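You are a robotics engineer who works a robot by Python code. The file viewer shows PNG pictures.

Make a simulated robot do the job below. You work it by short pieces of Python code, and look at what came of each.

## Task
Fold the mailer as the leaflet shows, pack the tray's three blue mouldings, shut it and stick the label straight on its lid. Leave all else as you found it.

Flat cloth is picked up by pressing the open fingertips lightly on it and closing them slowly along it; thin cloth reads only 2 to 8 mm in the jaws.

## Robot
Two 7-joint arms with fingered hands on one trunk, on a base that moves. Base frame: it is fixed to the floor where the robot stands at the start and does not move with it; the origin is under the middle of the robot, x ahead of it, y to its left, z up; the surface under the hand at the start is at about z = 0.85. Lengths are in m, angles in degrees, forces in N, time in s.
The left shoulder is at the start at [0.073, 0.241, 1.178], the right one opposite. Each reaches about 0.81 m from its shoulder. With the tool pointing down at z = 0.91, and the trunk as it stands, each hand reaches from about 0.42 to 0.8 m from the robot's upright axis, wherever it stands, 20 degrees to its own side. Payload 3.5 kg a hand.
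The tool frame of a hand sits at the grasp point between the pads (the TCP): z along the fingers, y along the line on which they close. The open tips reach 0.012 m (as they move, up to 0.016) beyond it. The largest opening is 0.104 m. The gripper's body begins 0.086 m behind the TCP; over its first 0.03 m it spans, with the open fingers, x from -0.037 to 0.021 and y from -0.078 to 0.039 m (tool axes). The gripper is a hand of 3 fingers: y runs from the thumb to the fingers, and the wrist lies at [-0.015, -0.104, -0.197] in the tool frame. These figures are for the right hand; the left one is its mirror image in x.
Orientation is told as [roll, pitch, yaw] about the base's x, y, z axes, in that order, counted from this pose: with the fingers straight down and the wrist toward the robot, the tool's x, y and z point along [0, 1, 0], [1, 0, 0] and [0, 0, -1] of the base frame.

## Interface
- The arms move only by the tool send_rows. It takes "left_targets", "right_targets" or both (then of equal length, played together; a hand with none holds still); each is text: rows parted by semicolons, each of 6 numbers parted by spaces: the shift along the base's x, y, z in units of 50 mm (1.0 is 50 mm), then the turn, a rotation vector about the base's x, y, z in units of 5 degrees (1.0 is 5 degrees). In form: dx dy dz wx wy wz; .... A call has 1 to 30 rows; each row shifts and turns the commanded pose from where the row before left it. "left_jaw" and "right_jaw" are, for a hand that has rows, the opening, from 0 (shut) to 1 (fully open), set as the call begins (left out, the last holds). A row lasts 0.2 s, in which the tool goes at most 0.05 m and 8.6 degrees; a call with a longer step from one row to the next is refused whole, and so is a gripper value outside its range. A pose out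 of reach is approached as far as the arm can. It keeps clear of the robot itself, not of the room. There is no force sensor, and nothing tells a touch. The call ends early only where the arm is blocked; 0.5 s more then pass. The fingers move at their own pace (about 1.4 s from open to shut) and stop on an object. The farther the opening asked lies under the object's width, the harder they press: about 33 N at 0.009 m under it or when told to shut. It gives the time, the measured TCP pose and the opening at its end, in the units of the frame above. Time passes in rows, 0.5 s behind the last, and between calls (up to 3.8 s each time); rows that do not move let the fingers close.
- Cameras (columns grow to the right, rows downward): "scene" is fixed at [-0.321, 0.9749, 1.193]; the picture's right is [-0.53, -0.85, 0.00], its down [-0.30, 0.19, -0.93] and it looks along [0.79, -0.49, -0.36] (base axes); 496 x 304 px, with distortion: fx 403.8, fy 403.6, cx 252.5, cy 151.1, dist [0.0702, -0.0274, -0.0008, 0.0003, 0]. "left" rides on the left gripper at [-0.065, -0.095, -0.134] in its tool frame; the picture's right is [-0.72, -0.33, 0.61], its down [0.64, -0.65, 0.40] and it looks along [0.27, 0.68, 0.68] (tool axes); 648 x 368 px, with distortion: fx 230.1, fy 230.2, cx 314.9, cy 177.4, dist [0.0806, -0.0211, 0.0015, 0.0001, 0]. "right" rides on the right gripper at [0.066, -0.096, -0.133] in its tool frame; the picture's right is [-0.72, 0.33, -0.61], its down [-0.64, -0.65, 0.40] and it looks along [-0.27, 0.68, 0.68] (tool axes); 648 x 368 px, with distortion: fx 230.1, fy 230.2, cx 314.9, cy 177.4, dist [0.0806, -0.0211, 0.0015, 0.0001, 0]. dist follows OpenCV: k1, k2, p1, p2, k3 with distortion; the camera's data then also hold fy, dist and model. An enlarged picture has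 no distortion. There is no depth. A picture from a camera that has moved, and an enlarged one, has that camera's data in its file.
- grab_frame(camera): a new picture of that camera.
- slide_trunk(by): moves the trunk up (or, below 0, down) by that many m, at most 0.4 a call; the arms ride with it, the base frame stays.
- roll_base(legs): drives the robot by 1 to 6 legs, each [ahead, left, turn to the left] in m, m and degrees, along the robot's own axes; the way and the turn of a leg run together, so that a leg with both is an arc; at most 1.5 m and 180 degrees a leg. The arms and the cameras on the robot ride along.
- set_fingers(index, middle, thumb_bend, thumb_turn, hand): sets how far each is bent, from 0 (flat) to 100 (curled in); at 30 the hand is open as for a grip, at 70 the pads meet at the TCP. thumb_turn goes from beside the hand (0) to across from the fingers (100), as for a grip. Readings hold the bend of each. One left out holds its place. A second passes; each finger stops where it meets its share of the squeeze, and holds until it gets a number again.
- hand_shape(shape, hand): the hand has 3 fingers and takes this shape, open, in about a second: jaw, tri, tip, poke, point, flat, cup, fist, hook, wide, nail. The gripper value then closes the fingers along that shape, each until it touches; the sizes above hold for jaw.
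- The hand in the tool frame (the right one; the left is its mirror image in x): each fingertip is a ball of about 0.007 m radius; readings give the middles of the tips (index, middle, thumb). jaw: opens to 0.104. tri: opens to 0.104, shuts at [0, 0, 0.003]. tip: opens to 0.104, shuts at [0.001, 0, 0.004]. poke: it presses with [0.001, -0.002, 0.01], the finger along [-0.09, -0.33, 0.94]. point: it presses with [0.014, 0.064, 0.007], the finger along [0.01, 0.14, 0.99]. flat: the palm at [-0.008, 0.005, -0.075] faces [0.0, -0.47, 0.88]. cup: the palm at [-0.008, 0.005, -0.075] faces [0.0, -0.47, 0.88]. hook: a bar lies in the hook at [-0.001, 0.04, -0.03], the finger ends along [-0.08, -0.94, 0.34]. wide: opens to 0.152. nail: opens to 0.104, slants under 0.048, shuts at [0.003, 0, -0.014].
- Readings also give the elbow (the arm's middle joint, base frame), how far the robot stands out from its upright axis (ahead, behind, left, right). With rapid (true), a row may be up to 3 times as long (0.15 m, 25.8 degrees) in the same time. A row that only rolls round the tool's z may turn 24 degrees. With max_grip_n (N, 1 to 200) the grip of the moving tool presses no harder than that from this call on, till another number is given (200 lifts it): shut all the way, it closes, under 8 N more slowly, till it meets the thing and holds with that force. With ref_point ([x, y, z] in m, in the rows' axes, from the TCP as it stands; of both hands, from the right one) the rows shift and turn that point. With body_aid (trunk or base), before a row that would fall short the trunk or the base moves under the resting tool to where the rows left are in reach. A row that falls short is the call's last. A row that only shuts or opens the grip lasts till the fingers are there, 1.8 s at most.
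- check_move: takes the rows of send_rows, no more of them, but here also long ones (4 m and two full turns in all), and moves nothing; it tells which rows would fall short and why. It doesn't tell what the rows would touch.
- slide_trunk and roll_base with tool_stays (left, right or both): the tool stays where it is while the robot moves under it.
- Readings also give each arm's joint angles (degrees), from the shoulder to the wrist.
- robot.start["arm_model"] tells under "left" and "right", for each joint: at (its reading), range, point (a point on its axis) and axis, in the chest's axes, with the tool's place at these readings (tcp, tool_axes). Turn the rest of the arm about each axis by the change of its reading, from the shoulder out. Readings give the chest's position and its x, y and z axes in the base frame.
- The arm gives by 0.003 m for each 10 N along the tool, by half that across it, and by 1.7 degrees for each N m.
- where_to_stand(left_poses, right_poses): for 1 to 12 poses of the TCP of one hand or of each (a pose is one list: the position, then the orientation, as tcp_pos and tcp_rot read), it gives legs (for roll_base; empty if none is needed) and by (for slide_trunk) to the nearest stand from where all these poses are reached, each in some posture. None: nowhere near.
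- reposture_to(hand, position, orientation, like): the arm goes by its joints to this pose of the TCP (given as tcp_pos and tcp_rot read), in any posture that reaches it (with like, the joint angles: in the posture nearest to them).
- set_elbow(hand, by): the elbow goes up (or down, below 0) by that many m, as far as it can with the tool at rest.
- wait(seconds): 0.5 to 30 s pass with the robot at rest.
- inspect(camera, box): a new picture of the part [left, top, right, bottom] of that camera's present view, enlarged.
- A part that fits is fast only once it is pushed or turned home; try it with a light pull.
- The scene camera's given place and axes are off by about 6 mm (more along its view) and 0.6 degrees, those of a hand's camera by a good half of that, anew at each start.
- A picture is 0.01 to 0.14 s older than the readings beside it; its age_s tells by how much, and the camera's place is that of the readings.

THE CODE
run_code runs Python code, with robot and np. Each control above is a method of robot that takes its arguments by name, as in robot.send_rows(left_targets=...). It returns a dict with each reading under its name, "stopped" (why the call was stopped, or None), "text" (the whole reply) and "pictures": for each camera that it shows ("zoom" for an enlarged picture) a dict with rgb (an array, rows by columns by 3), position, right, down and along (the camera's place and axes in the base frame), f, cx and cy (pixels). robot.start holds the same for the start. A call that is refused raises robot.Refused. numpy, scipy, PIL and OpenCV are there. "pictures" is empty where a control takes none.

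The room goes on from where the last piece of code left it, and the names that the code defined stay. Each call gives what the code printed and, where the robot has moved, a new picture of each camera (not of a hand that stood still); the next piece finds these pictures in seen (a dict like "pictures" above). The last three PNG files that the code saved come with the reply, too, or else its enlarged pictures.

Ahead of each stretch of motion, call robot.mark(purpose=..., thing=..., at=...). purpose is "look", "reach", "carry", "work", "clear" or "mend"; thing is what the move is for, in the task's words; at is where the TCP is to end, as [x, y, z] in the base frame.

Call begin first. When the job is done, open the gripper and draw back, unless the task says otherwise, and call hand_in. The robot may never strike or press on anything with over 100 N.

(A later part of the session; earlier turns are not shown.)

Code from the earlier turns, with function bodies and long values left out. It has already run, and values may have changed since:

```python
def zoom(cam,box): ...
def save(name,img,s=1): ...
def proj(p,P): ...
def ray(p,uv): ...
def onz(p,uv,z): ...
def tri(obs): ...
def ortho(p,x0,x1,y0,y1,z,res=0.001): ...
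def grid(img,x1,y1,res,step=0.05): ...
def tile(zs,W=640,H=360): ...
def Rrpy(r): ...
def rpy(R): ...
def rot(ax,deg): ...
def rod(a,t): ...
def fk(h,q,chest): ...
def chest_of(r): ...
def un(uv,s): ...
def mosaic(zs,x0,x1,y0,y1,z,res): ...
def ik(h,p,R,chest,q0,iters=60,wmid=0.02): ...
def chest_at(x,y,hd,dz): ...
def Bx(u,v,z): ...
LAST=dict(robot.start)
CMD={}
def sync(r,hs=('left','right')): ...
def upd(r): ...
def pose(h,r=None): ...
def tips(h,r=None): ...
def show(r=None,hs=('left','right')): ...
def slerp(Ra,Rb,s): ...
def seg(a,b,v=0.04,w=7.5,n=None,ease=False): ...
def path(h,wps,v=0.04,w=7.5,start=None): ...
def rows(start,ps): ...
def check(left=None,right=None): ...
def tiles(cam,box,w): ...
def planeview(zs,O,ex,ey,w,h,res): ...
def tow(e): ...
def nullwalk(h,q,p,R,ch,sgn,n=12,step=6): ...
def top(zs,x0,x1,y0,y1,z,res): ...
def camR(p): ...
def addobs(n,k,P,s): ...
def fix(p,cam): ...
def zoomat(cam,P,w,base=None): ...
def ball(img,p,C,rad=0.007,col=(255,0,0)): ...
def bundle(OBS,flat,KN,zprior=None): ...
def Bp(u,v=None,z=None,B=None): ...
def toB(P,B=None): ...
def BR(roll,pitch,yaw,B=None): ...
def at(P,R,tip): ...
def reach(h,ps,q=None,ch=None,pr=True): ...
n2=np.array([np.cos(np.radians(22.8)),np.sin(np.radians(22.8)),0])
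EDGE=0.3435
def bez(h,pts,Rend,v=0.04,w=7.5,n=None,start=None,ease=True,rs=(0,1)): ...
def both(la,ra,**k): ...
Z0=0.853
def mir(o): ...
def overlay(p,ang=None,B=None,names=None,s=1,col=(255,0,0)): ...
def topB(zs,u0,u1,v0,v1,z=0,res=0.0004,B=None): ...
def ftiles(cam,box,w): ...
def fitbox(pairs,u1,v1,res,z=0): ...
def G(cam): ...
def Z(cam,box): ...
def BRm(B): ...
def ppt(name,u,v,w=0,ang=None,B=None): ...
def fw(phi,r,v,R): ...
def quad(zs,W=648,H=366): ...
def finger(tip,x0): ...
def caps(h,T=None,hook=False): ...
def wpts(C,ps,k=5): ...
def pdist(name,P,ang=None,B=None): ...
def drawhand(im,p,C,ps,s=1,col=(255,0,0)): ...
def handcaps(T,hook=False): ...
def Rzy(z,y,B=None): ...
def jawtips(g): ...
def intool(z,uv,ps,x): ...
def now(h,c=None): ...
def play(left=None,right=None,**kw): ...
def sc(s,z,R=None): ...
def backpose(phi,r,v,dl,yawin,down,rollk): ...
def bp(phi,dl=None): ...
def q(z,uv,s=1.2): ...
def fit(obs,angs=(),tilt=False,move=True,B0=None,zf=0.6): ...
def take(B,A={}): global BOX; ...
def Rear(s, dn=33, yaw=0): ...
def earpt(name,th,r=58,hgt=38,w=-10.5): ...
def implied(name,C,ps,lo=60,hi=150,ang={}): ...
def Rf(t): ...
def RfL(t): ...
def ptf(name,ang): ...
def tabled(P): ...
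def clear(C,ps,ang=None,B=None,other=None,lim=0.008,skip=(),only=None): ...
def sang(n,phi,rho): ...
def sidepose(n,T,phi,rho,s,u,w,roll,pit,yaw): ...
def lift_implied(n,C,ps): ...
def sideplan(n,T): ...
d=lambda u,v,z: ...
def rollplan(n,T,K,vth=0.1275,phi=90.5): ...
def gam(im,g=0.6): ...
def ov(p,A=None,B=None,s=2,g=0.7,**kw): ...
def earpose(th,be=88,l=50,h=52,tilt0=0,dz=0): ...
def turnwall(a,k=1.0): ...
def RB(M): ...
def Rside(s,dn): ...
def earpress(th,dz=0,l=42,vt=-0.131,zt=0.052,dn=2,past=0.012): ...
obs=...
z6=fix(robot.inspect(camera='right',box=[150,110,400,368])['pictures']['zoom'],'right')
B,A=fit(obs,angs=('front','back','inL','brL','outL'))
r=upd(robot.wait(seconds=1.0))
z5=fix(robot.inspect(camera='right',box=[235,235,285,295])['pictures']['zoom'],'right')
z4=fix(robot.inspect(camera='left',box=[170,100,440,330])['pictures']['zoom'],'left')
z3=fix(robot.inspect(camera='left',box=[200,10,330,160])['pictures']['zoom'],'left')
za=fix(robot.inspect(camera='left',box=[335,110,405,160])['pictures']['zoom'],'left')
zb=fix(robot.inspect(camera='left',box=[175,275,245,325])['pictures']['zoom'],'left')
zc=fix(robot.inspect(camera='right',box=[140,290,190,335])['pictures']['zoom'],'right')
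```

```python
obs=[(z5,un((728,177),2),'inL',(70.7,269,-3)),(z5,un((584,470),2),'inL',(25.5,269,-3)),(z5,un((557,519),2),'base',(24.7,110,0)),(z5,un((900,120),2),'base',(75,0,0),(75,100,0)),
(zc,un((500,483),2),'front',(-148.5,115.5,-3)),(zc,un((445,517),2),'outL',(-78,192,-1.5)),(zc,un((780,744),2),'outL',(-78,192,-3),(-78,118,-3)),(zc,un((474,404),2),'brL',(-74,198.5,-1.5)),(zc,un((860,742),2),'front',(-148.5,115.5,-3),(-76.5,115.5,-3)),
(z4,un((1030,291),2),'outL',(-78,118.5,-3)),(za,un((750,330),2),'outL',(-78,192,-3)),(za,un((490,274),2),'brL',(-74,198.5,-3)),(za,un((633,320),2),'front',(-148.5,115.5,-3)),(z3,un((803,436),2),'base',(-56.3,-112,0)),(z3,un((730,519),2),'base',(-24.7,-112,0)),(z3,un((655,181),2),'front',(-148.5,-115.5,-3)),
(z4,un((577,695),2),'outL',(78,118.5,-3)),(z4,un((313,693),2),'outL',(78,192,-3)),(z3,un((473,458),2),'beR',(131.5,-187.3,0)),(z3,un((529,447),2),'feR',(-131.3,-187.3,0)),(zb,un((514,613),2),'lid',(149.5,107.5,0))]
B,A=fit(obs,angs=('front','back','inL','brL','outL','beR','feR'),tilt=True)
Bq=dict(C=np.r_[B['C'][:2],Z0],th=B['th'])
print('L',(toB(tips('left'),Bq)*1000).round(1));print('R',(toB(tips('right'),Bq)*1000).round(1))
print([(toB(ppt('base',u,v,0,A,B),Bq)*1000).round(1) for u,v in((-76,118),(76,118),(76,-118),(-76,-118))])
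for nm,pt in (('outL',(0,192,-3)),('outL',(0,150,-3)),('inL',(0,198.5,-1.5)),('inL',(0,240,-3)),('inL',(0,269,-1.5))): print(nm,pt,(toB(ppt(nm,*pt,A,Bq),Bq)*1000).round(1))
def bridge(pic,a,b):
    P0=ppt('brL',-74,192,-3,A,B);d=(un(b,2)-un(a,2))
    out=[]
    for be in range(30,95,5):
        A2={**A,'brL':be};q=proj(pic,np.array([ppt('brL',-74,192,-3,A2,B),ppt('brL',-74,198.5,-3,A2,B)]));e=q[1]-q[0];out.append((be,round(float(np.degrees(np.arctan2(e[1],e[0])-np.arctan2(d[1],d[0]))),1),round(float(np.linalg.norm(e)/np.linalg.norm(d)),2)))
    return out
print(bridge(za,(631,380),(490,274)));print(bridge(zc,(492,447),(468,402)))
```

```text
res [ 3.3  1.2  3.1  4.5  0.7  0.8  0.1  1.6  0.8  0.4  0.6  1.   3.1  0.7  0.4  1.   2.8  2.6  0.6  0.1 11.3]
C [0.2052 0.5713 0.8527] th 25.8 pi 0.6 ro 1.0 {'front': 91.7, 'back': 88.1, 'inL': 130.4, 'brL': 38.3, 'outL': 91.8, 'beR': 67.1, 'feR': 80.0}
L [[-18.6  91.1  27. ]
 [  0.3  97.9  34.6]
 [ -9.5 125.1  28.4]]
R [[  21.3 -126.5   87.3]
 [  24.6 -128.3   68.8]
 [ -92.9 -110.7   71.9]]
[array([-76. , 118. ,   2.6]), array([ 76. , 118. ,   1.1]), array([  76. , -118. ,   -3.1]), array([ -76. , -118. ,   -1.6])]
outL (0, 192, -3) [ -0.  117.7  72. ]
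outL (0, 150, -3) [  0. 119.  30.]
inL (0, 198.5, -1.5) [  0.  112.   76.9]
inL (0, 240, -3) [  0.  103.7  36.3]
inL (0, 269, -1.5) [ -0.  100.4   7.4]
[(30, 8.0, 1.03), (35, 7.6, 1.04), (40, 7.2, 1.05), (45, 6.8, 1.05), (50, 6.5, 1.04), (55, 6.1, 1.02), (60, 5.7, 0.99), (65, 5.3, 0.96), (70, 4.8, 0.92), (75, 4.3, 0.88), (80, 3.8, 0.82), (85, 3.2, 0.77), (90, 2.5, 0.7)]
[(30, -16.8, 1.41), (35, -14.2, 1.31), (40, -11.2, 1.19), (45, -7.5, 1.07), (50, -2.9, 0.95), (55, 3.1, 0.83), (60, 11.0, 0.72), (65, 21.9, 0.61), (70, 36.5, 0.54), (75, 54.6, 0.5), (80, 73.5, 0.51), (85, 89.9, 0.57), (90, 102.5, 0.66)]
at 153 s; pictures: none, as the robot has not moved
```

```python
take(dict(C=B['C'],th=25.8),{'front':91,'back':90,'outL':88,'brL':52,'inL':117,'beR':70,'feR':80,'beL':90,'feL':90})
print('edge u at v=118',round((EDGE-n2[:2]@Bp(0,0.118,0)[:2])/(n2[:2]@(Bp(1,0,0)-Bp(0,0,0))[:2])*1000,1))
TF=np.array([[0.012,0.104,-0.032],[-0.014,0.106,-0.030],[0.041,0.0,-0.022]]);CF=caps('right',TF)
cpt=np.array([-0.014,0.0465,-0.056])
Rp=BR(0,-22,75)
pp=at(Bp(-0.052,0.114,0.078),Rp,cpt)
CLn=caps('left');print(toB(pp[0]),clear(CF,pp,other=(CLn,pose('left')),lim=0.02))
mid=(Bp(-0.065,-0.02,0.175),Rp)
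RP1=bez('right',[CMD['right'][0]+[0,0,0.06],Bp(-0.06,-0.11,0.18),mid[0]],Rp,rs=(0.2,1))
CW=caps('right')
for p in RP1: print((toB(p[0])*1000).round(0),clear(CW,p,other=(CLn,pose('left')),lim=0.012))
up=(pp[0]+[0,0,0.012],Rp)
RP2=bez('right',[up[0]+[0,0,0.06],up[0]],Rp,start=mid,n=6)
for p in [mid]+RP2: print((toB(p[0])*1000).round(0),clear(CF,p,other=(CLn,pose('left')),lim=0.012))
c=robot.check_move(right_targets=rows(CMD['right'],RP1+RP2+[(pp[0]-[0,0,0.02],Rp)]));print(c['text'])
```

```text
edge u at v=118 -61.0
[-0.0713  0.0962  0.0087] {'flange-front': 19.8, 'index1-front': 10.7, 'knuckles-front': 9.3, 'middle1-front': 15.5, 'palm-front': 8.7, 'thumb1-front': 4.5, 'thumb2-front': 12.0, 'index1-feL': 13.7, 'middle1-feL': 12.1, 'middle2-feL': 18.6, 'index1-outL': 10.9, 'middle1-outL': 6.8, 'middle2-outL': 11.0, 'index1-brL': 6.1, 'knuckles-brL': 18.4, 'middle1-brL': 2.5, 'middle2-brL': 10.4, 'index1-inL': 7.3, 'knuckles-inL': 17.2, 'middle1-inL': 2.8, 'middle2-inL': 12.2, 'knuckles-other': 7.8, 'middle1-other': 4.0, 'middle2-other': 4.0, 'middle3-other': 13.0, 'palm-other': 5.4}
[ -40. -120.   74.] {'thumb2-front': 11.7, 'thumb3-front': 7.4, 'thumb2-feR': 11.7, 'thumb3-feR': 8.8, 'middle2-beR': -0.3, 'middle3-beR': -4.2}
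[ -40. -120.   79.] {'thumb3-front': 9.0, 'thumb3-feR': 10.7, 'middle2-beR': 3.2, 'middle3-beR': 0.8}
[ -41. -120.   86.] {'middle2-beR': 8.1, 'middle3-beR': 6.5}
[ -41. -119.   93.] {}
[ -42. -119.  100.] {}
[ -43. -118.  108.] {}
[ -44. -116.  116.] {}
[ -45. -114.  124.] {}
[ -47. -111.  132.] {}
[ -49. -108.  139.] {}
[ -51. -104.  146.] {}
[-53. -99. 153.] {}
[-55. -93. 158.] {}
[-56. -86. 163.] {}
[-58. -78. 167.] {}
[-60. -70. 170.] {}
[-61. -61. 173.] {}
[-62. -52. 174.] {}
[-63. -43. 175.] {}
[-64. -35. 175.] {}
[-65. -27. 175.] {}
[-65. -20. 175.] {}
[-65. -20. 175.] {}
[-66.   6. 153.] {}
[-68.  39. 122.] {'middle3-other': 9.4}
[-70.  67.  89.] {'middle1-other': 10.2, 'middle2-other': -2.2, 'middle3-other': -2.3}
[-71.  86.  59.] {'middle1-other': 3.3, 'middle2-other': -0.5, 'middle3-other': 2.6}
[-71.  95.  36.] {'knuckles-other': 4.6, 'middle1-other': 3.6, 'middle2-other': 2.9, 'middle3-other': 9.7, 'palm-other': 7.3}
[-71.  96.  21.] {'thumb1-front': 8.7, 'knuckles-other': 5.2, 'middle1-other': 3.8, 'middle2-other': 3.6, 'palm-other': 5.3}
every row is in reach
right fingertips at the last pose, as now bent (base frame): [[0.082, 0.684, 0.866], [0.101, 0.684, 0.859], [0.108, 0.581, 0.822]]
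at 153 s; pictures: scene
```

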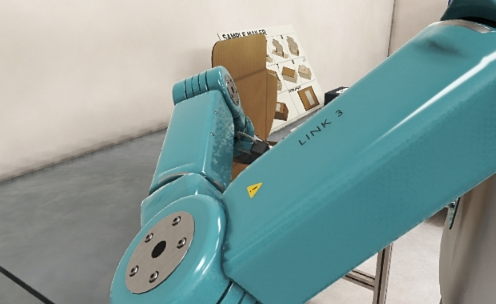

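```python
Rp=BR(0,-16,76)
mid=(Bp(-0.075,-0.03,0.165),Rp)
RP1=bez('right',[CMD['right'][0]+[0,0,0.07],Bp(-0.06,-0.11,0.18),mid[0]],Rp,rs=(0.15,1),n=17)
print([clear(CW,p,other=(CLn,pose('left')),lim=0.006) for p in RP1])
robot.mark(purpose='reach',thing='mailer: top of the left end wall',at=[float(x) for x in mid[0]])
r=play(right=RP1)
r=upd(robot.hand_shape(shape='flat',hand='right'));show(r)
z5=fix(robot.inspect(camera='right',box=[100,0,548,368])['pictures']['zoom'],'right')
z4=fix(robot.inspect(camera='left',box=[170,10,470,340])['pictures']['zoom'],'left')
save('a.png',ov(z5),1);save('b.png',ov(z4),1)
```

```text
[{'middle2-beR': 1.2, 'middle3-beR': -2.0}, {'middle3-beR': 5.8}, {}, {}, {}, {}, {}, {}, {}, {}, {}, {}, {}, {}, {}, {}, {}]
t 157.9 stopped None
right [0.1525 0.5119 1.0227] [ -0.6 -15.6 102.1] err mm [1.8 0.3 4.7] deg [-0.3 -0.6  0.1] gap 0.1005 fingers [27.0, 27.0, 35.0, 97.0]
   q [44.0, 33.8, -36.0, 135.7, 73.2, -76.9, -6.6] tips [[0.0069, 0.0633, 0.0012], [-0.0113, 0.0638, 0.0029], [0.0014, -0.0529, 0.0025]]
t 158.9 stopped None
left [0.1505 0.6594 0.8848] [ -0.3   0.7 -69.5] err mm [ 1.4  1.7 -2.3] deg [ 0.6  0.5 -0.1] gap 0.0227 fingers [65.0, 75.0, 60.0, 100.0]
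   q [44.0, 37.8, -47.3, 112.0, 75.9, -77.3, -36.9] tips [[-0.0064, 0.0121, 0.0052], [0.0103, -0.0044, -0.0043], [-0.0021, -0.0255, 0.0043]]
right [0.1526 0.5115 1.0227] [ -0.4 -15.8 102. ] err mm [ 1.9 -0.1  4.7] deg [-0.1 -0.4  0.1] gap 0.0961 flat [2.0, 2.0, 33.0, 19.0]
   q [43.9, 33.8, -35.9, 135.7, 73.3, -76.8, -6.6] tips [[0.0107, 0.0937, -0.021], [-0.011, 0.1034, -0.0164], [0.0468, 0.0522, -0.045]]
at 159 s; pictures: scene, right, a.png, b.png
```

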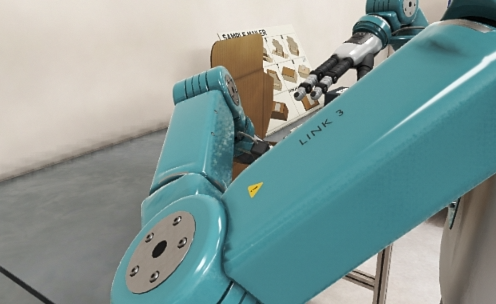

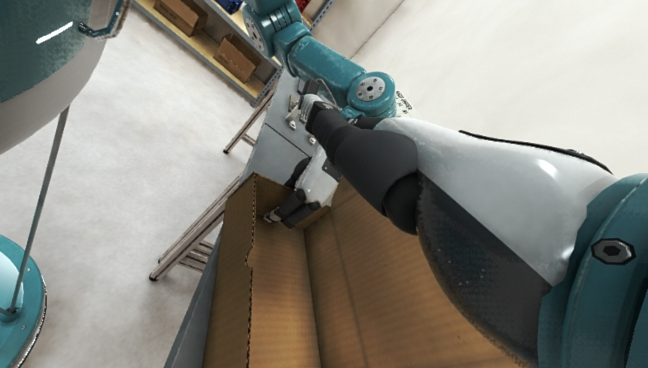

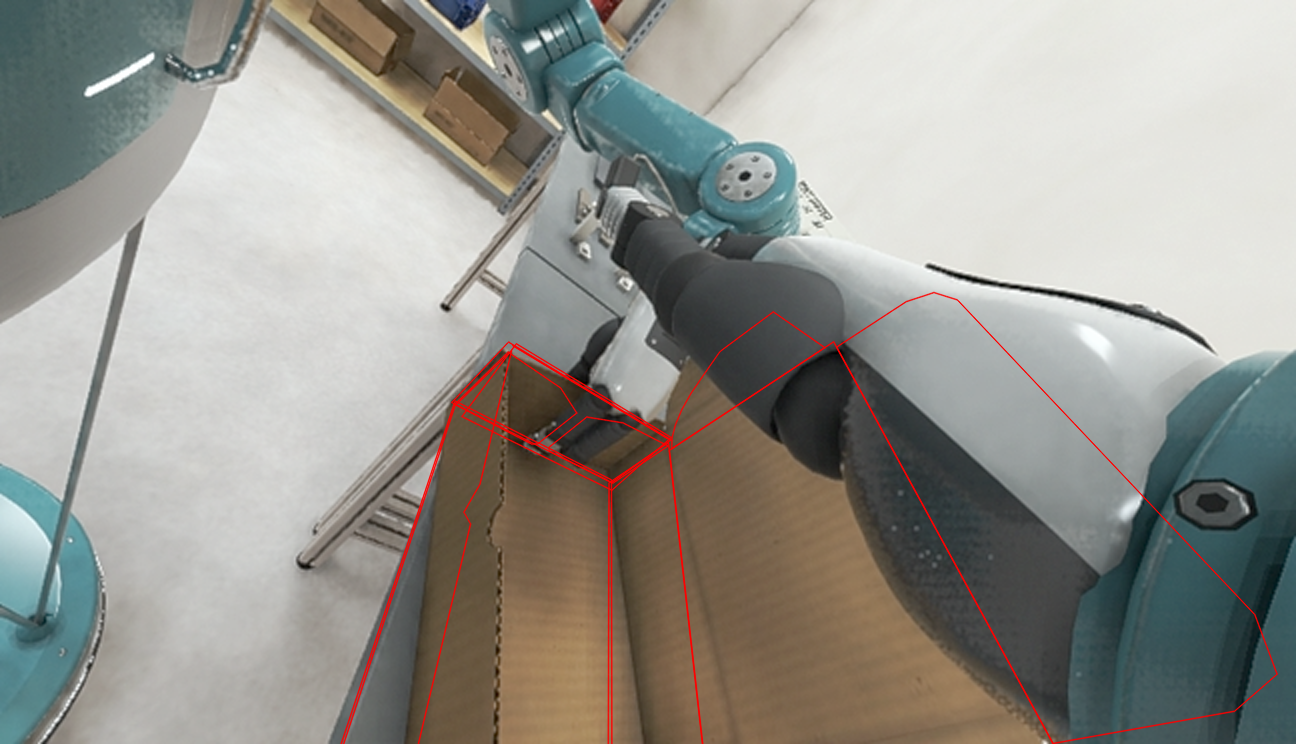

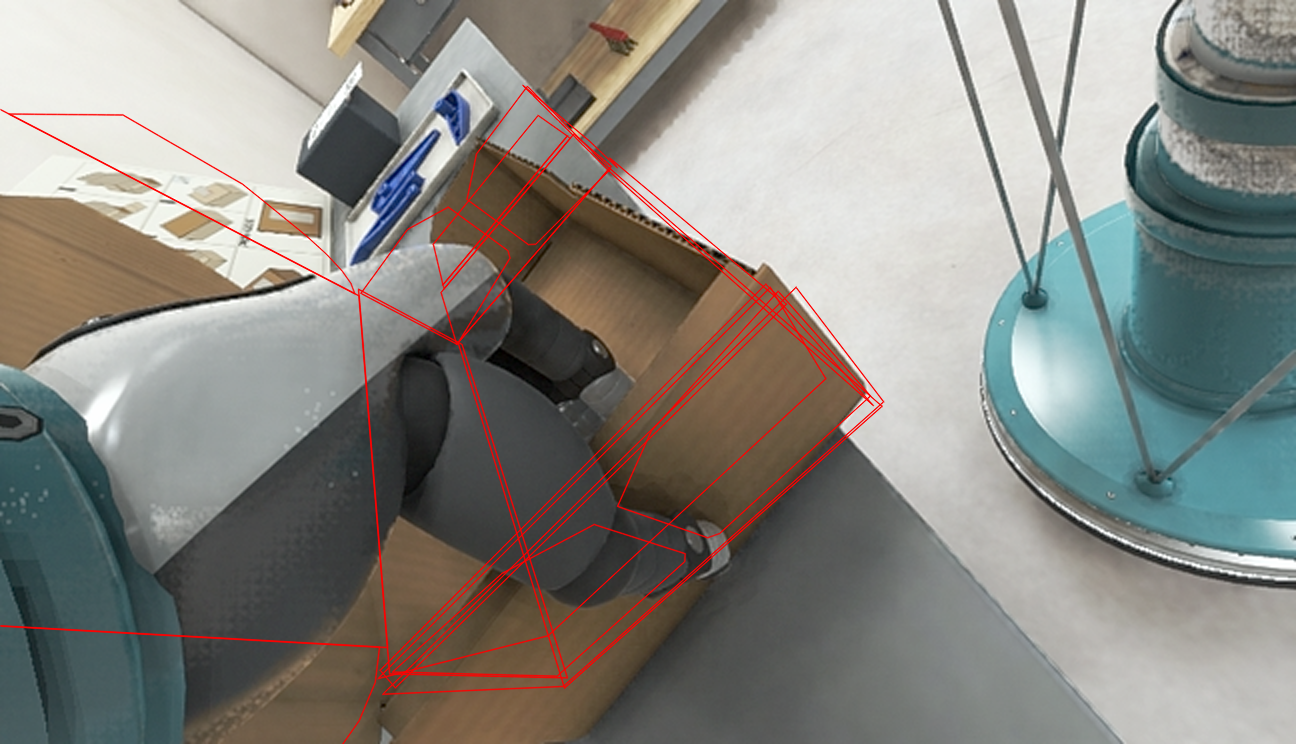

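```python
z5=fix(robot.inspect(camera='right',box=[220,160,340,250])['pictures']['zoom'],'right')
z6=fix(robot.inspect(camera='right',box=[180,150,400,368])['pictures']['zoom'],'right')
z4=fix(robot.inspect(camera='left',box=[170,40,440,368])['pictures']['zoom'],'left')
save('a.png',gam(z5['rgb'],0.5),2);save('b.png',gam(z6['rgb'],0.6),2);save('c.png',gam(z4['rgb'],0.7),2)
```

```text
at 159 s; pictures: a.png, b.png, c.png
```

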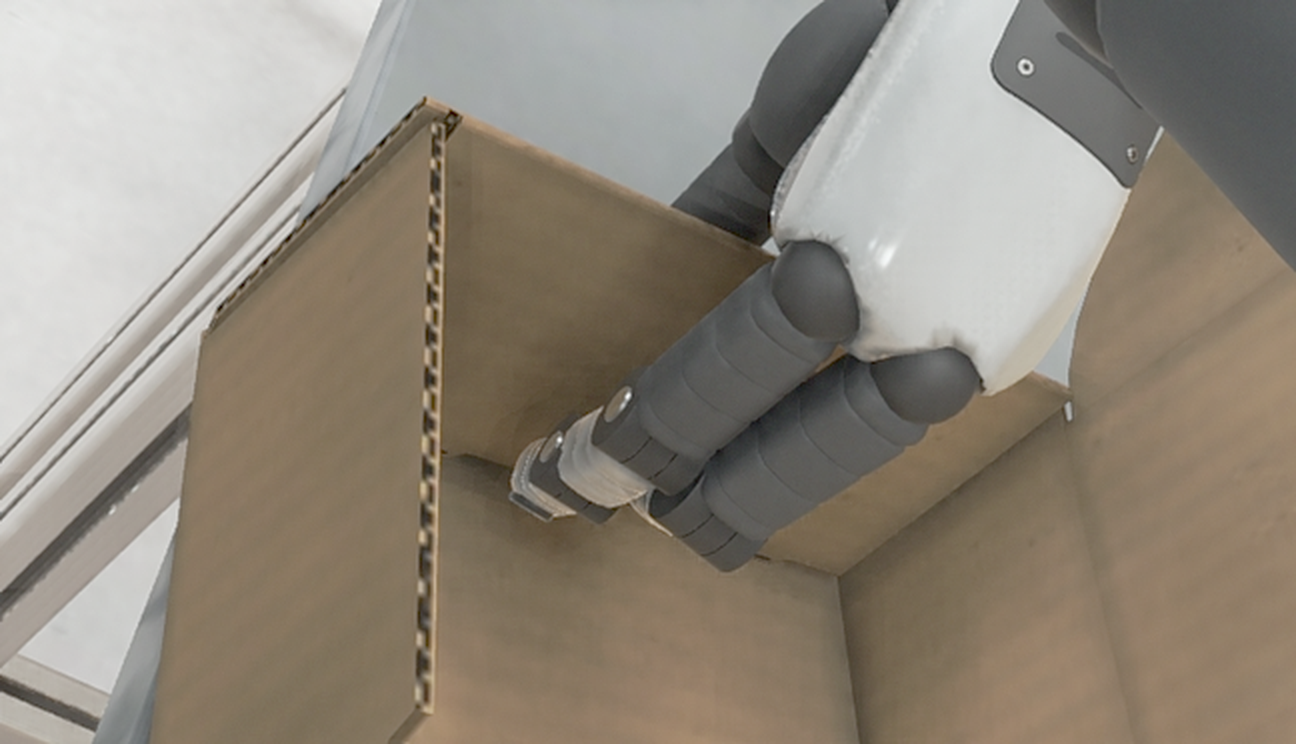

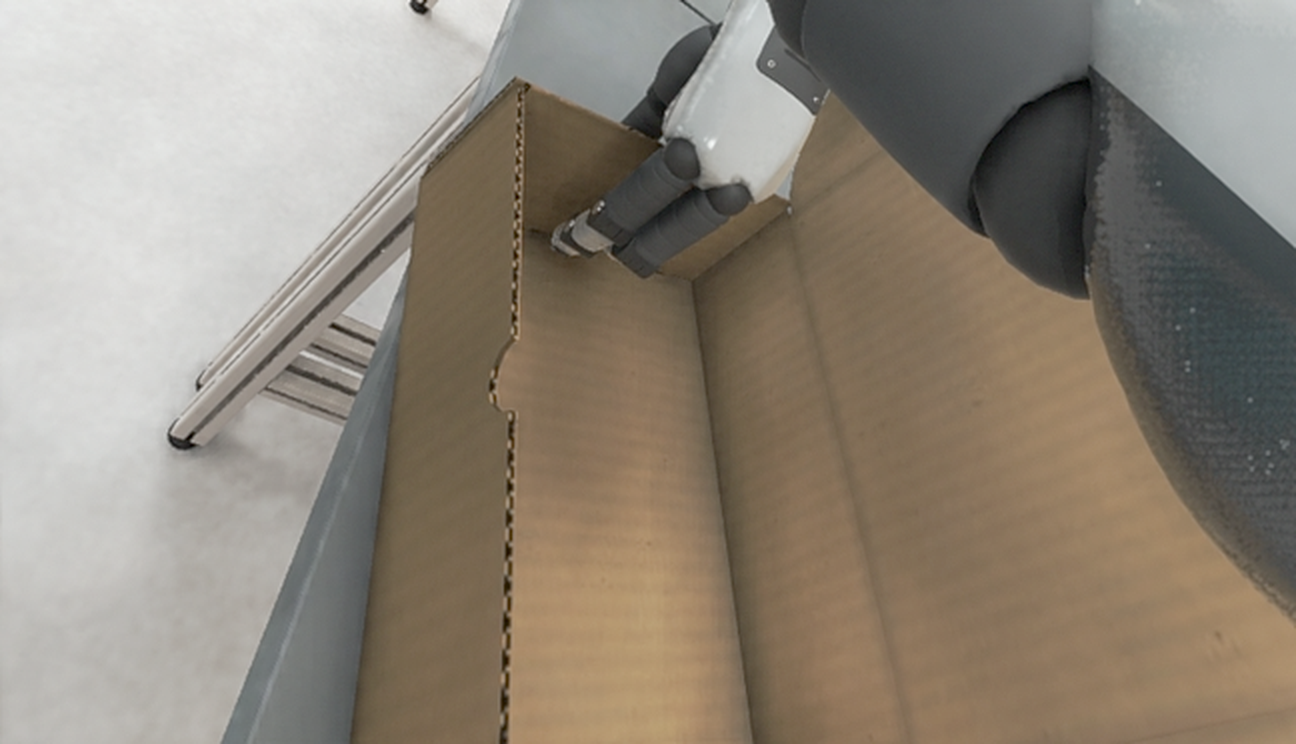

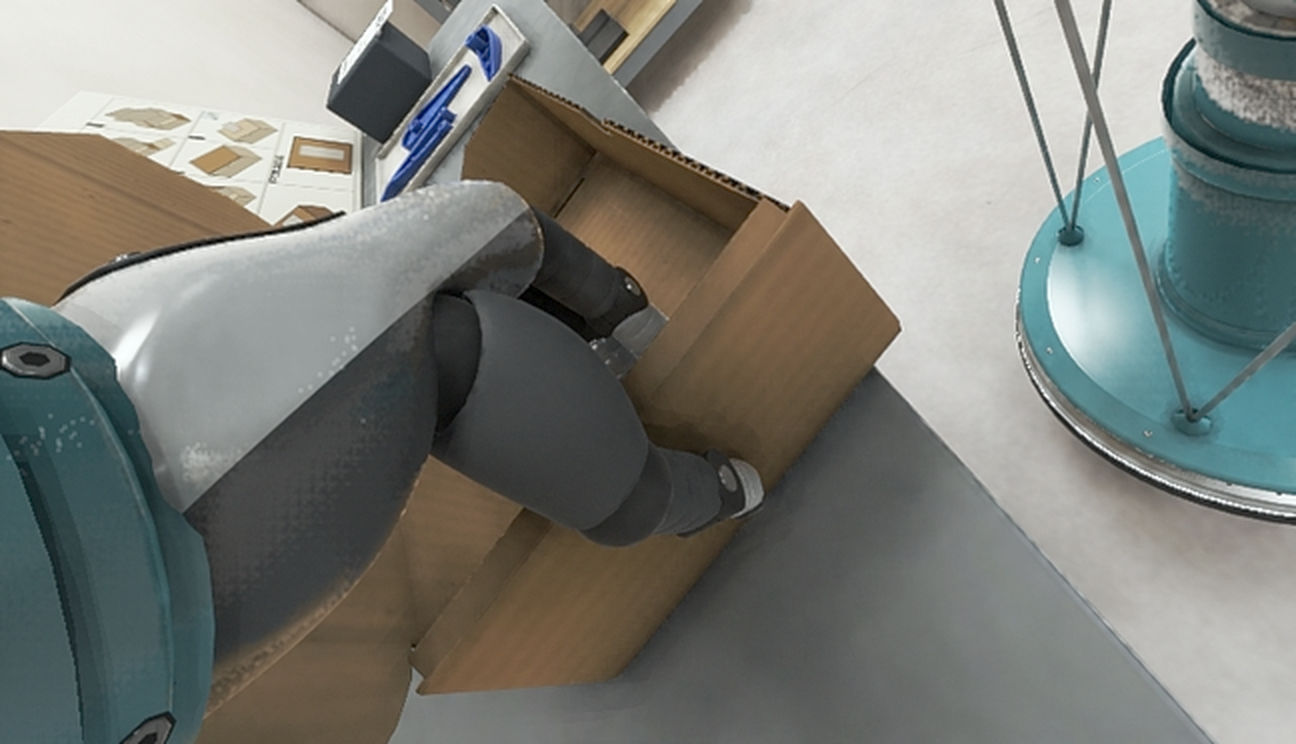

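```python
obs=[(z5,un((203,334),2),'outL',(-78,118.5,-3)),(z5,un((425,98),2),'outL',(-78,192,-1.5)),(z5,un((461,114),2),'brL',(-74,198.5,-1.5)),(z5,un((1071,392),2),'brL',(74,198.5,-1.5)),(z5,un((838,575),2),'inL',(70.7,269,-3)),(z5,un((431,712),2),'front',(-148.5,11,0)),(z5,un((443,124),2),'front',(-148.5,115.5,0)),
(z6,un((752,744),2),'base',(75,0,0),(75,100,0)),(z6,un((352,744),2),'front',(-76.5,0,-3),(-76.5,100,-3)),(z6,un((910,744),2),'lid',(149.5,0,0),(149.5,100,0)),
(z4,un((901,328),2),'outL',(-78,118.5,-3)),(z4,un((803,204),2),'outL',(-78,192,-3)),(z4,un((765,199),2),'brL',(-74,198.5,-3)),(z4,un((614,678),2),'outL',(78,118.5,-3)),(z4,un((420,693),2),'outL',(78,192,-3)),(z4,un((512,75),2),'front',(-148.5,-115.5,-3)),(z4,un((583,179),2),'base',(-56.3,-112,0)),(z4,un((598,152),2),'base',(-75,-114,0))]
B,A=fit(obs,angs=('front','back','inL','brL','outL'),tilt=True)
Bq=dict(C=np.r_[B['C'][:2],Z0],th=B['th'])
print('L',(toB(tips('left'),Bq)*1000).round(1))
print([(toB(ppt('base',u,v,0,A,B),Bq)*1000).round(1) for u,v in((-76,118),(76,118),(76,-118),(-76,-118))])
for nm,pt in (('outL',(0,192,-3)),('outL',(0,150,-3)),('inL',(0,198.5,-1.5)),('inL',(0,240,-3)),('inL',(0,269,-1.5))): print(nm,pt,(toB(ppt(nm,*pt,A,Bq),Bq)*1000).round(1))
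z7=fix(robot.inspect(camera='right',box=[250,205,320,240])['pictures']['zoom'],'right')
z8=fix(robot.inspect(camera='right',box=[240,165,275,190])['pictures']['zoom'],'right')
save('a.png',gam(z7['rgb'],0.5),2);save('b.png',gam(z8['rgb'],0.5),2)
```

```text
res [1.4 1.4 2.  1.5 1.7 2.3 1.4 1.7 0.8 0.  2.2 1.6 1.7 1.7 1.4 1.9 0.9 1.4]
C [0.2189 0.5844 0.8526] th 35.6 pi 0.1 ro 0.4 {'front': 90.5, 'back': 92.4, 'inL': 116.3, 'brL': 60.0, 'outL': 89.6}
L [[-21.3  90.8  26.5]
 [ -0.8 102.3  36.1]
 [ -7.3 126.   27.8]]
[array([-76. , 118. ,   0.7]), array([ 76. , 118. ,   0.4]), array([  76. , -118. ,   -1.4]), array([ -76. , -118. ,   -1.1])]
outL (0, 192, -3) [  0.  120.5  72. ]
outL (0, 150, -3) [ -0.  120.2  30. ]
inL (0, 198.5, -1.5) [  0.  113.4  75.3]
inL (0, 240, -3) [ -0. 109.  34.]
inL (0, 269, -1.5) [ -0.  108.4   5. ]
at 159 s; pictures: a.png, b.png
```

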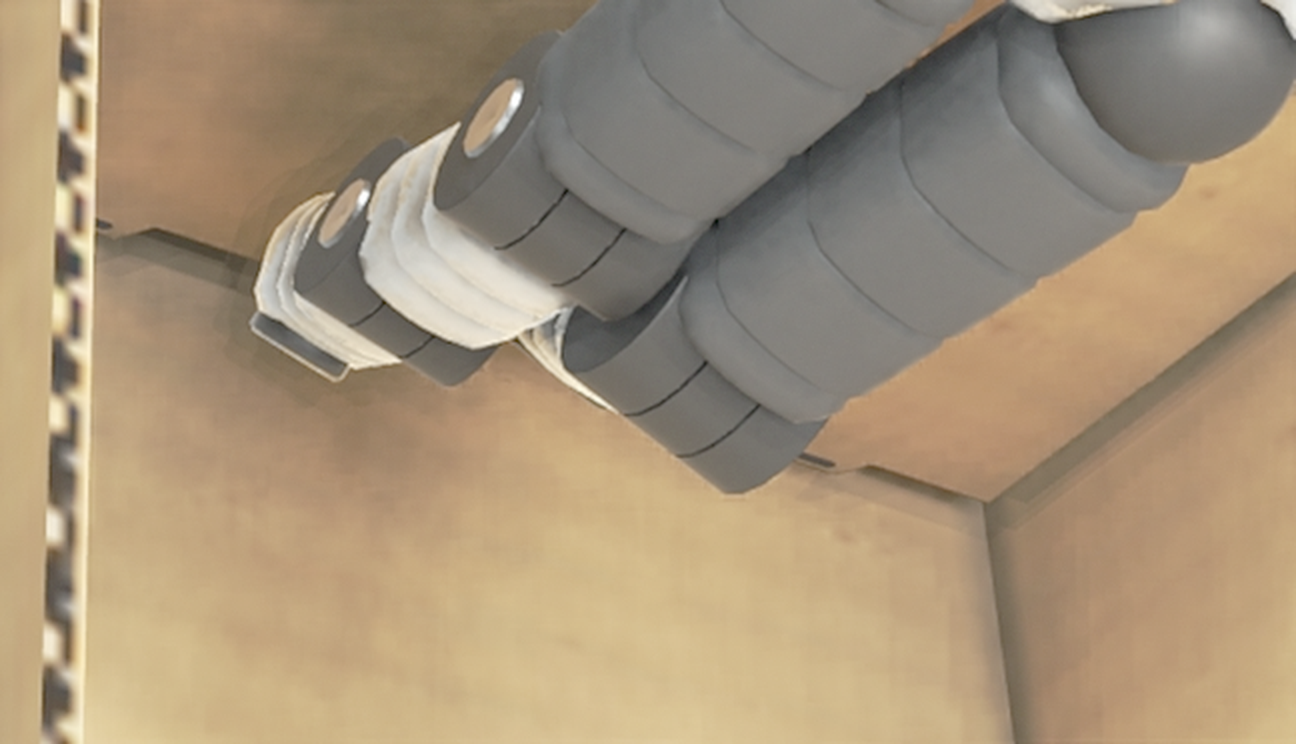

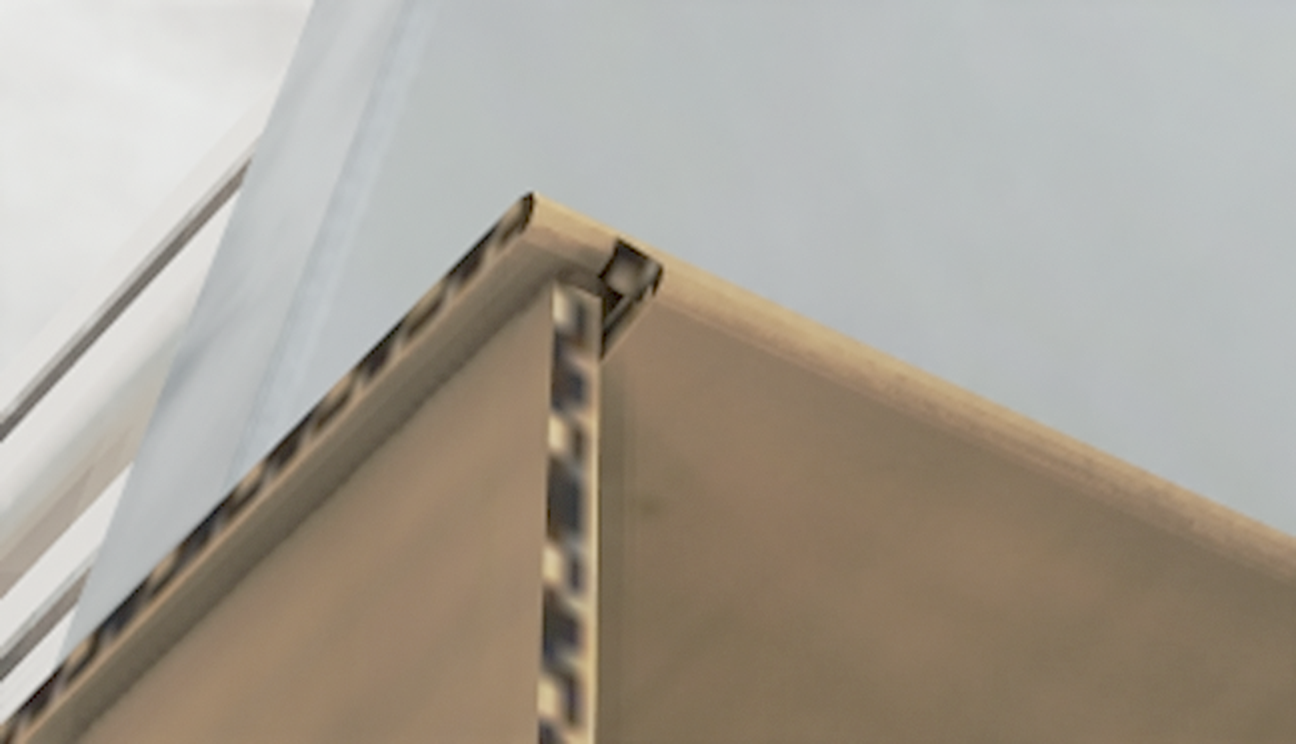

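```python
take(B,A)
def edgeu(v): return (EDGE-n2[:2]@Bp(0,v,0)[:2])/(n2[:2]@(Bp(1,0,0)-Bp(0,0,0))[:2])
print('edge u at v=118',edgeu(0.118))
TF=np.array(LAST['right_fingertips']);CF=caps('right',TF);CLn=caps('left')
F=finger(TF[1],-0.014);print(F.round(4))
d=(F[1]-F[0])/np.linalg.norm(F[1]-F[0]);nrm=np.array([0,-d[2],d[1]])
cpt=F[0]+0.032*d+0.0093*nrm
for yaw in (60,68,76):
  for u in (-0.055,-0.062):
    Rp=BR(0,-25,yaw);pp=at(Bp(u,0.1135,0.0768),Rp,cpt)
    print(yaw,u,(toB(pp[0])*1000).round(0),clear(CF,pp,other=(CLn,pose('left')),lim=0.011))
```

```text
edge u at v=118 -0.06006933423052777
[[-0.014   0.029  -0.076 ]
 [-0.0125  0.0669 -0.0456]
 [-0.0115  0.0909 -0.0264]
 [-0.011   0.1034 -0.0164]]
60 -0.055 [-78. 100.  12.] {'palm-front': 10.8, 'middle1-feL': 8.1, 'middle2-feL': 10.4, 'middle1-outL': 3.3, 'middle2-outL': 4.2, 'index1-brL': 10.1, 'middle1-brL': 0.1, 'middle2-brL': 3.9, 'middle1-inL': 1.0, 'middle2-inL': 7.0, 'middle1-other': 7.5, 'middle2-other': 3.8, 'middle3-other': 7.9}
60 -0.062 [-85. 100.  12.] {'middle1-front': 10.4, 'middle1-feL': 7.6, 'middle2-feL': 10.0, 'middle1-outL': 3.3, 'middle2-outL': 4.2, 'middle1-brL': 0.1, 'middle2-brL': 3.9, 'middle1-inL': 1.0, 'middle2-inL': 7.0, 'middle2-other': 9.9}
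68 -0.055 [-76.  97.  12.] {'palm-front': 10.5, 'middle1-feL': 8.1, 'middle2-feL': 11.0, 'middle1-outL': 3.3, 'middle2-outL': 5.0, 'index1-brL': 9.5, 'middle1-brL': 0.3, 'middle2-brL': 4.7, 'index1-inL': 10.8, 'middle1-inL': 1.2, 'middle2-inL': 7.9, 'knuckles-other': 7.7, 'middle1-other': 9.9, 'middle2-other': 8.3, 'palm-other': 10.4}
68 -0.062 [-83.  97.  12.] {'middle1-front': 10.7, 'palm-front': 10.8, 'middle1-feL': 7.6, 'middle2-feL': 10.6, 'middle1-outL': 3.3, 'middle2-outL': 5.0, 'middle1-brL': 0.3, 'middle2-brL': 4.7, 'middle1-inL': 1.2, 'middle2-inL': 7.9}
76 -0.055 [-73.  94.  12.] {'thumb1-front': 7.2, 'middle1-feL': 8.1, 'middle1-outL': 3.3, 'middle2-outL': 5.5, 'index1-brL': 9.4, 'middle1-brL': 0.4, 'middle2-brL': 5.2, 'index1-inL': 10.6, 'middle1-inL': 1.3, 'middle2-inL': 8.6, 'knuckles-other': 2.8, 'middle1-other': 6.6, 'palm-other': 4.0}
76 -0.062 [-80.  94.  12.] {'middle1-front': 10.9, 'palm-front': 10.5, 'middle1-feL': 7.6, 'middle2-feL': 11.0, 'middle1-outL': 3.3, 'middle2-outL': 5.5, 'middle1-brL': 0.4, 'middle2-brL': 5.2, 'middle1-inL': 1.3, 'middle2-inL': 8.6, 'knuckles-other': 9.6, 'palm-other': 10.7}
at 159 s; pictures: none, as the robot has not moved
```

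```python
Rp=BR(0,-25,68);pp=at(Bp(-0.053,0.1135,0.0768),Rp,cpt)
eu=Bp(1,0,0)-Bp(0,0,0);ev=Bp(0,1,0)-Bp(0,0,0)
up=(pp[0]+[0,0,0.002],Rp)
RP2=bez('right',[up[0]+[0,0,0.075]-0.045*eu-0.02*ev,up[0]+[0,0,0.02]-0.01*eu,up[0]],Rp,n=8,rs=(0,0.7))
bad=[clear(CF,p,other=(CLn,pose('left')),lim=0.002) for p in RP2];print(bad)
PR=[(pp[0]-[0,0,d],Rp) for d in (0.006,0.012,0.018)]
c=robot.check_move(right_targets=rows(CMD['right'],RP2+PR));print(c['text'])
if not any(bad[:-1]) and c['text'].startswith('every'):
    robot.mark(purpose='work',thing='mailer: top of the left end wall',at=[float(x) for x in PR[-1][0]])
    r=play(right=RP2+PR);show(r,('left',))
    p,R=pose('right');print('contact pt',(toB(p+R@cpt)*1000).round(1))
    z4=fix(robot.inspect(camera='left',box=[170,40,440,368])['pictures']['zoom'],'left')
    save('c.png',gam(z4['rgb'],0.7),2)
```

```text
[{}, {}, {}, {}, {}, {}, {}, {}]
every row is in reach
right fingertips at the last pose, as now bent (base frame): [[0.074, 0.692, 0.908], [0.093, 0.708, 0.909], [0.05, 0.637, 0.912]]
t 161.5 stopped None
right [0.1031 0.6202 0.8546] [ -0.3 -25.3 103.7] err mm [ 0.6 -0.2  7.3] deg [ 0.4 -0.2 -0. ] gap 0.0961 flat [0.0, 0.0, 70.0, 0.0]
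   q [26.5, 21.0, -54.5, 111.8, 55.6, -47.4, -29.7] tips [[0.0128, 0.096, -0.0256], [-0.0114, 0.1065, -0.0201], [0.0397, 0.0555, -0.0471]]
t 161.5 stopped None
left [0.1504 0.6594 0.8844] [ -0.3   0.7 -69.5] err mm [ 1.3  1.7 -2.7] deg [ 0.6  0.5 -0.1] gap 0.0227 fingers [65.0, 75.0, 60.0, 100.0]
   q [44.0, 37.8, -47.3, 111.9, 75.9, -77.3, -37.0] tips [[-0.0064, 0.0121, 0.0052], [0.0104, -0.0059, -0.0056], [-0.0021, -0.0255, 0.0043]]
contact pt [-53.  112.8  66.3]
at 162 s; pictures: scene, right, c.png
```

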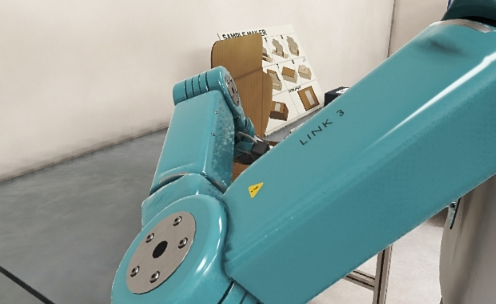

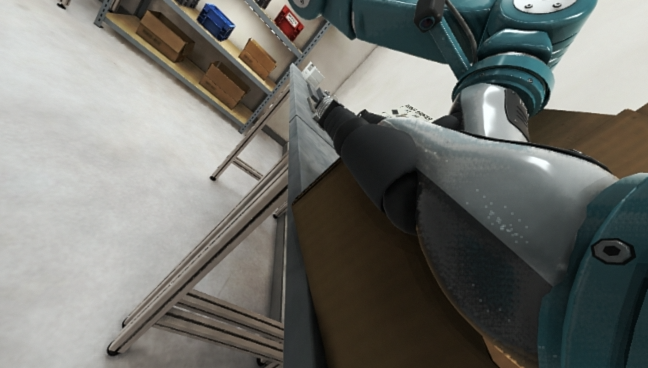

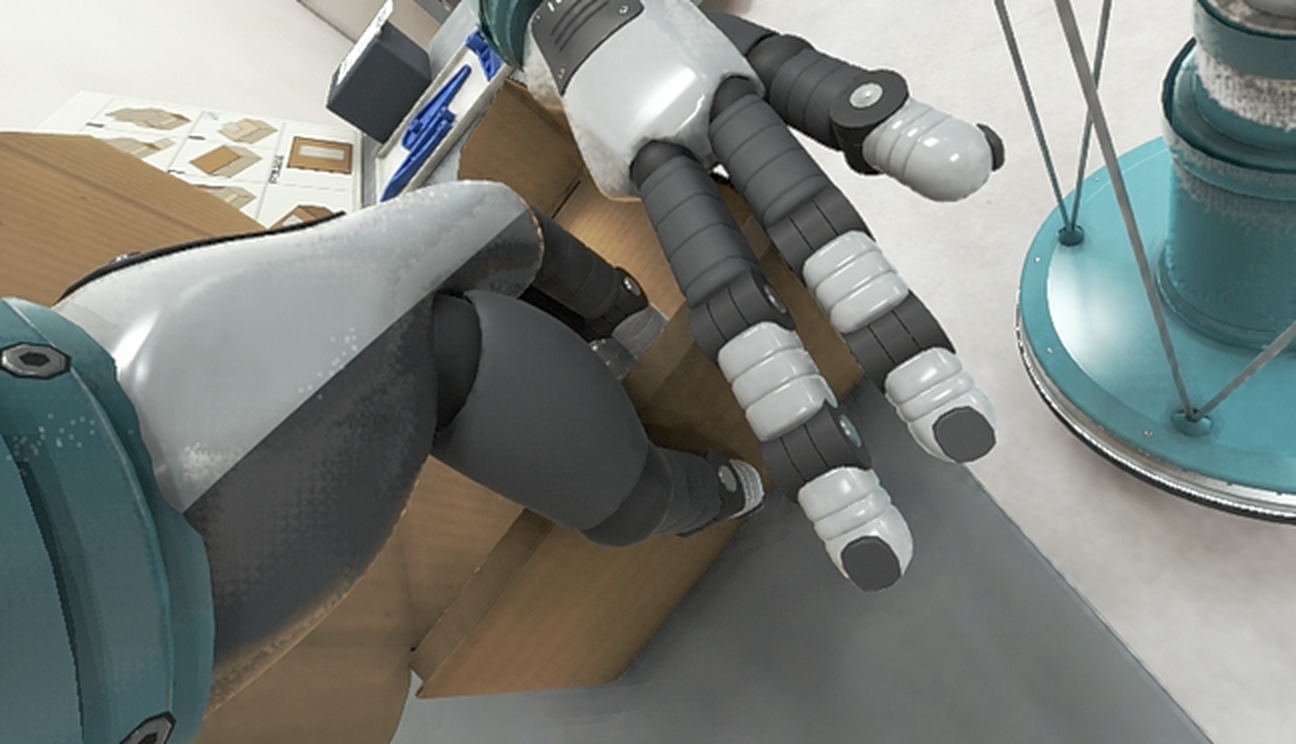

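```python
p,R=pose('right')
def onx(pic,uv,x):
    d=ray(pic,uv)[0];o=(pic['position']-p)@R;dd=d@R;t=(x-o[0])/dd[0];return o+t*dd
for nm,uv,x in (('mPIP',(770,298),-0.0045),('mDIP',(850,430),-0.004),('mMCP',(665,170),-0.014),('iMCP',(737,103),0.011),('mtip',(862,535),-0.0114)):
    q=onx(z4,un(uv,2),x);print(nm,q.round(4),(toB(p+R@q)*1000).round(1))
print((toB(tips('right'))*1000).round(1))
za=fix(robot.inspect(camera='left',box=[300,80,400,170])['pictures']['zoom'],'left')
zb=fix(robot.inspect(camera='right',box=[280,130,400,280])['pictures']['zoom'],'right')
save('a.png',ov(za,g=0.5),1);save('b.png',ov(zb,g=0.5),1)
```

```text
mPIP [-0.0045  0.0699 -0.0512] [-53.9 133.3  77.8]
mDIP [-0.004   0.095  -0.0325] [-42.9 161.9  71.6]
mMCP [-0.014   0.0181 -0.0774] [-66.9  75.9  79.3]
iMCP [ 0.011  -0.0319 -0.0707] [-105.9   45.9   51.8]
mtip [-0.0114  0.1078 -0.0227] [-30.1 173.7  68.3]
[[-57.  171.7  65.7]
 [-30.1 173.6  65.3]
 [-99.1 139.4  67.7]]
at 162 s; pictures: a.png, b.png
```

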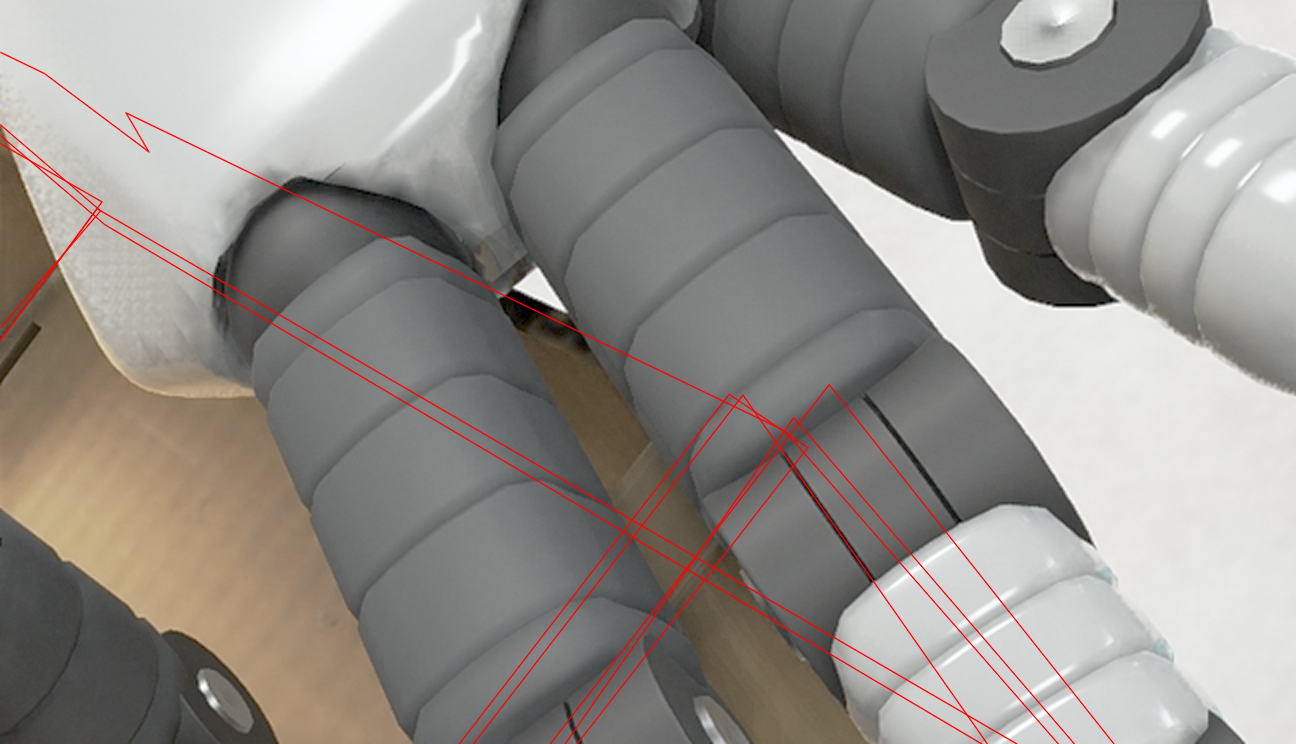

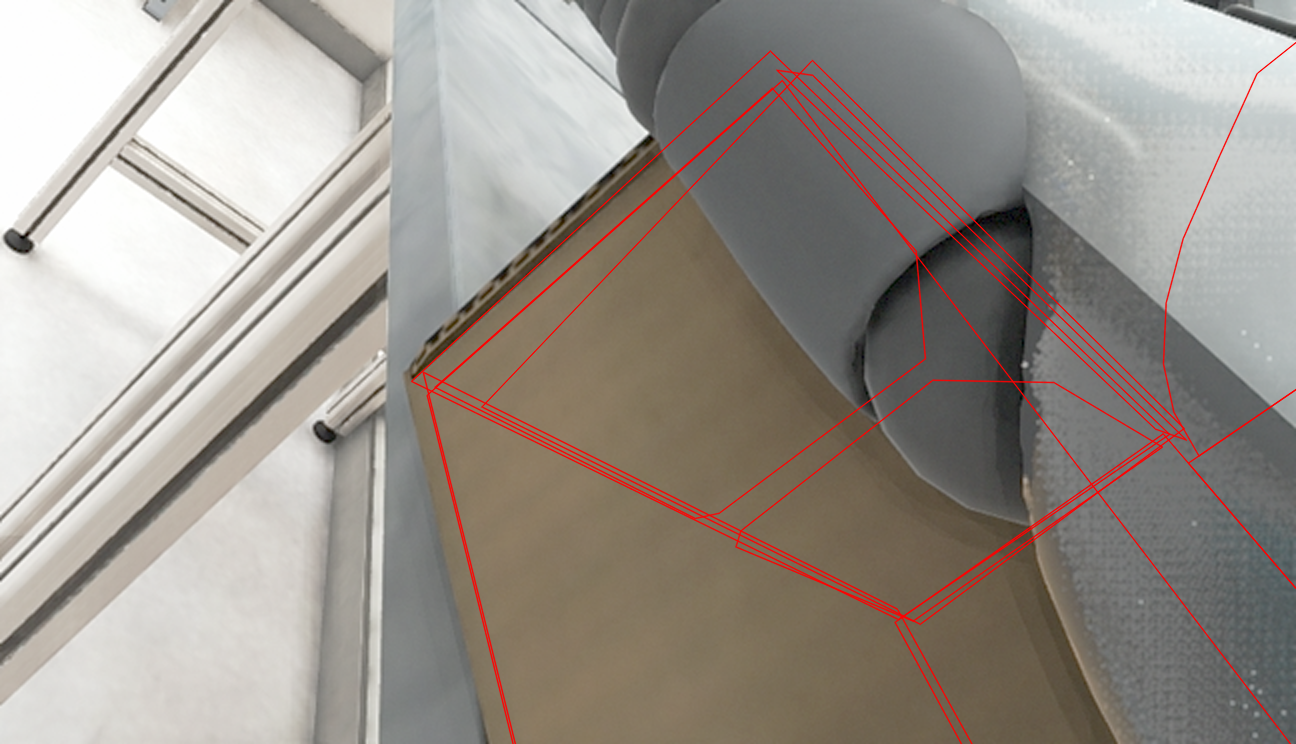

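```python
print('palm pts',[(toB(p+R@np.array(q))*1000).round(0).tolist() for q in ([-0.008,0.005,-0.075],[-0.008,0.02,-0.067],[-0.008,-0.02,-0.088],[-0.008,-0.04,-0.099])])
cpt=np.array([-0.0132,0.0485,-0.0545])  # underside of the proximal link as measured
print('contact now',(toB(p+R@cpt)*1000).round(1),'cmd',(toB(CMD['right'][0]+CMD['right'][1]@cpt)*1000).round(1))
Rp=BR(0,-15,68)
PR=[at(Bp(-0.053,0.113,z_),slerp(CMD['right'][1],Rp,k),cpt) for z_,k in ((0.0655,0.5),(0.063,1),(0.058,1),(0.054,1))]
robot.mark(purpose='work',thing='mailer: top of the left end wall',at=[float(x) for x in PR[-1][0]])
r=play(right=PR);show(r,('left',))
p,R=pose('right');print('contact pt',(toB(p+R@cpt)*1000).round(1))
z4b=fix(robot.inspect(camera='left',box=[170,40,440,368])['pictures']['zoom'],'left')
save('c.png',gam(z4b['rgb'],0.7),2)
```

```text
palm pts [[-76.0, 68.0, 72.0], [-70.0, 84.0, 71.0], [-87.0, 42.0, 73.0], [-96.0, 21.0, 74.0]]
contact now [-53.6 110.7  71.7] cmd [-53.6 111.5  64.2]
t 162.8 stopped None
right [0.1044 0.614  0.8577] [ -0.8 -16.9 103.9] err mm [-0.5  3.5 15.9] deg [ 2.  -0.3  0.1] gap 0.0 flat [0.0, 0.0, 70.0, 0.0]
   q [30.1, 19.0, -55.7, 114.0, 48.8, -57.9, -21.2] tips [[0.0118, 0.096, -0.0244], [-0.0111, 0.108, -0.0214], [0.0397, 0.0555, -0.0471]]
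t 162.8 stopped None
left [0.1502 0.6593 0.8844] [ -0.3   0.6 -69.6] err mm [ 1.1  1.6 -2.7] deg [ 0.5  0.5 -0.2] gap 0.0228 fingers [65.0, 76.0, 60.0, 100.0]
   q [44.0, 37.8, -47.3, 111.8, 75.9, -77.2, -37.2] tips [[-0.0064, 0.0121, 0.0052], [0.0102, -0.0059, -0.0049], [-0.0017, -0.0258, 0.0039]]
contact pt [-53.  114.5  71.1]
at 163 s; pictures: scene, right, c.png
```

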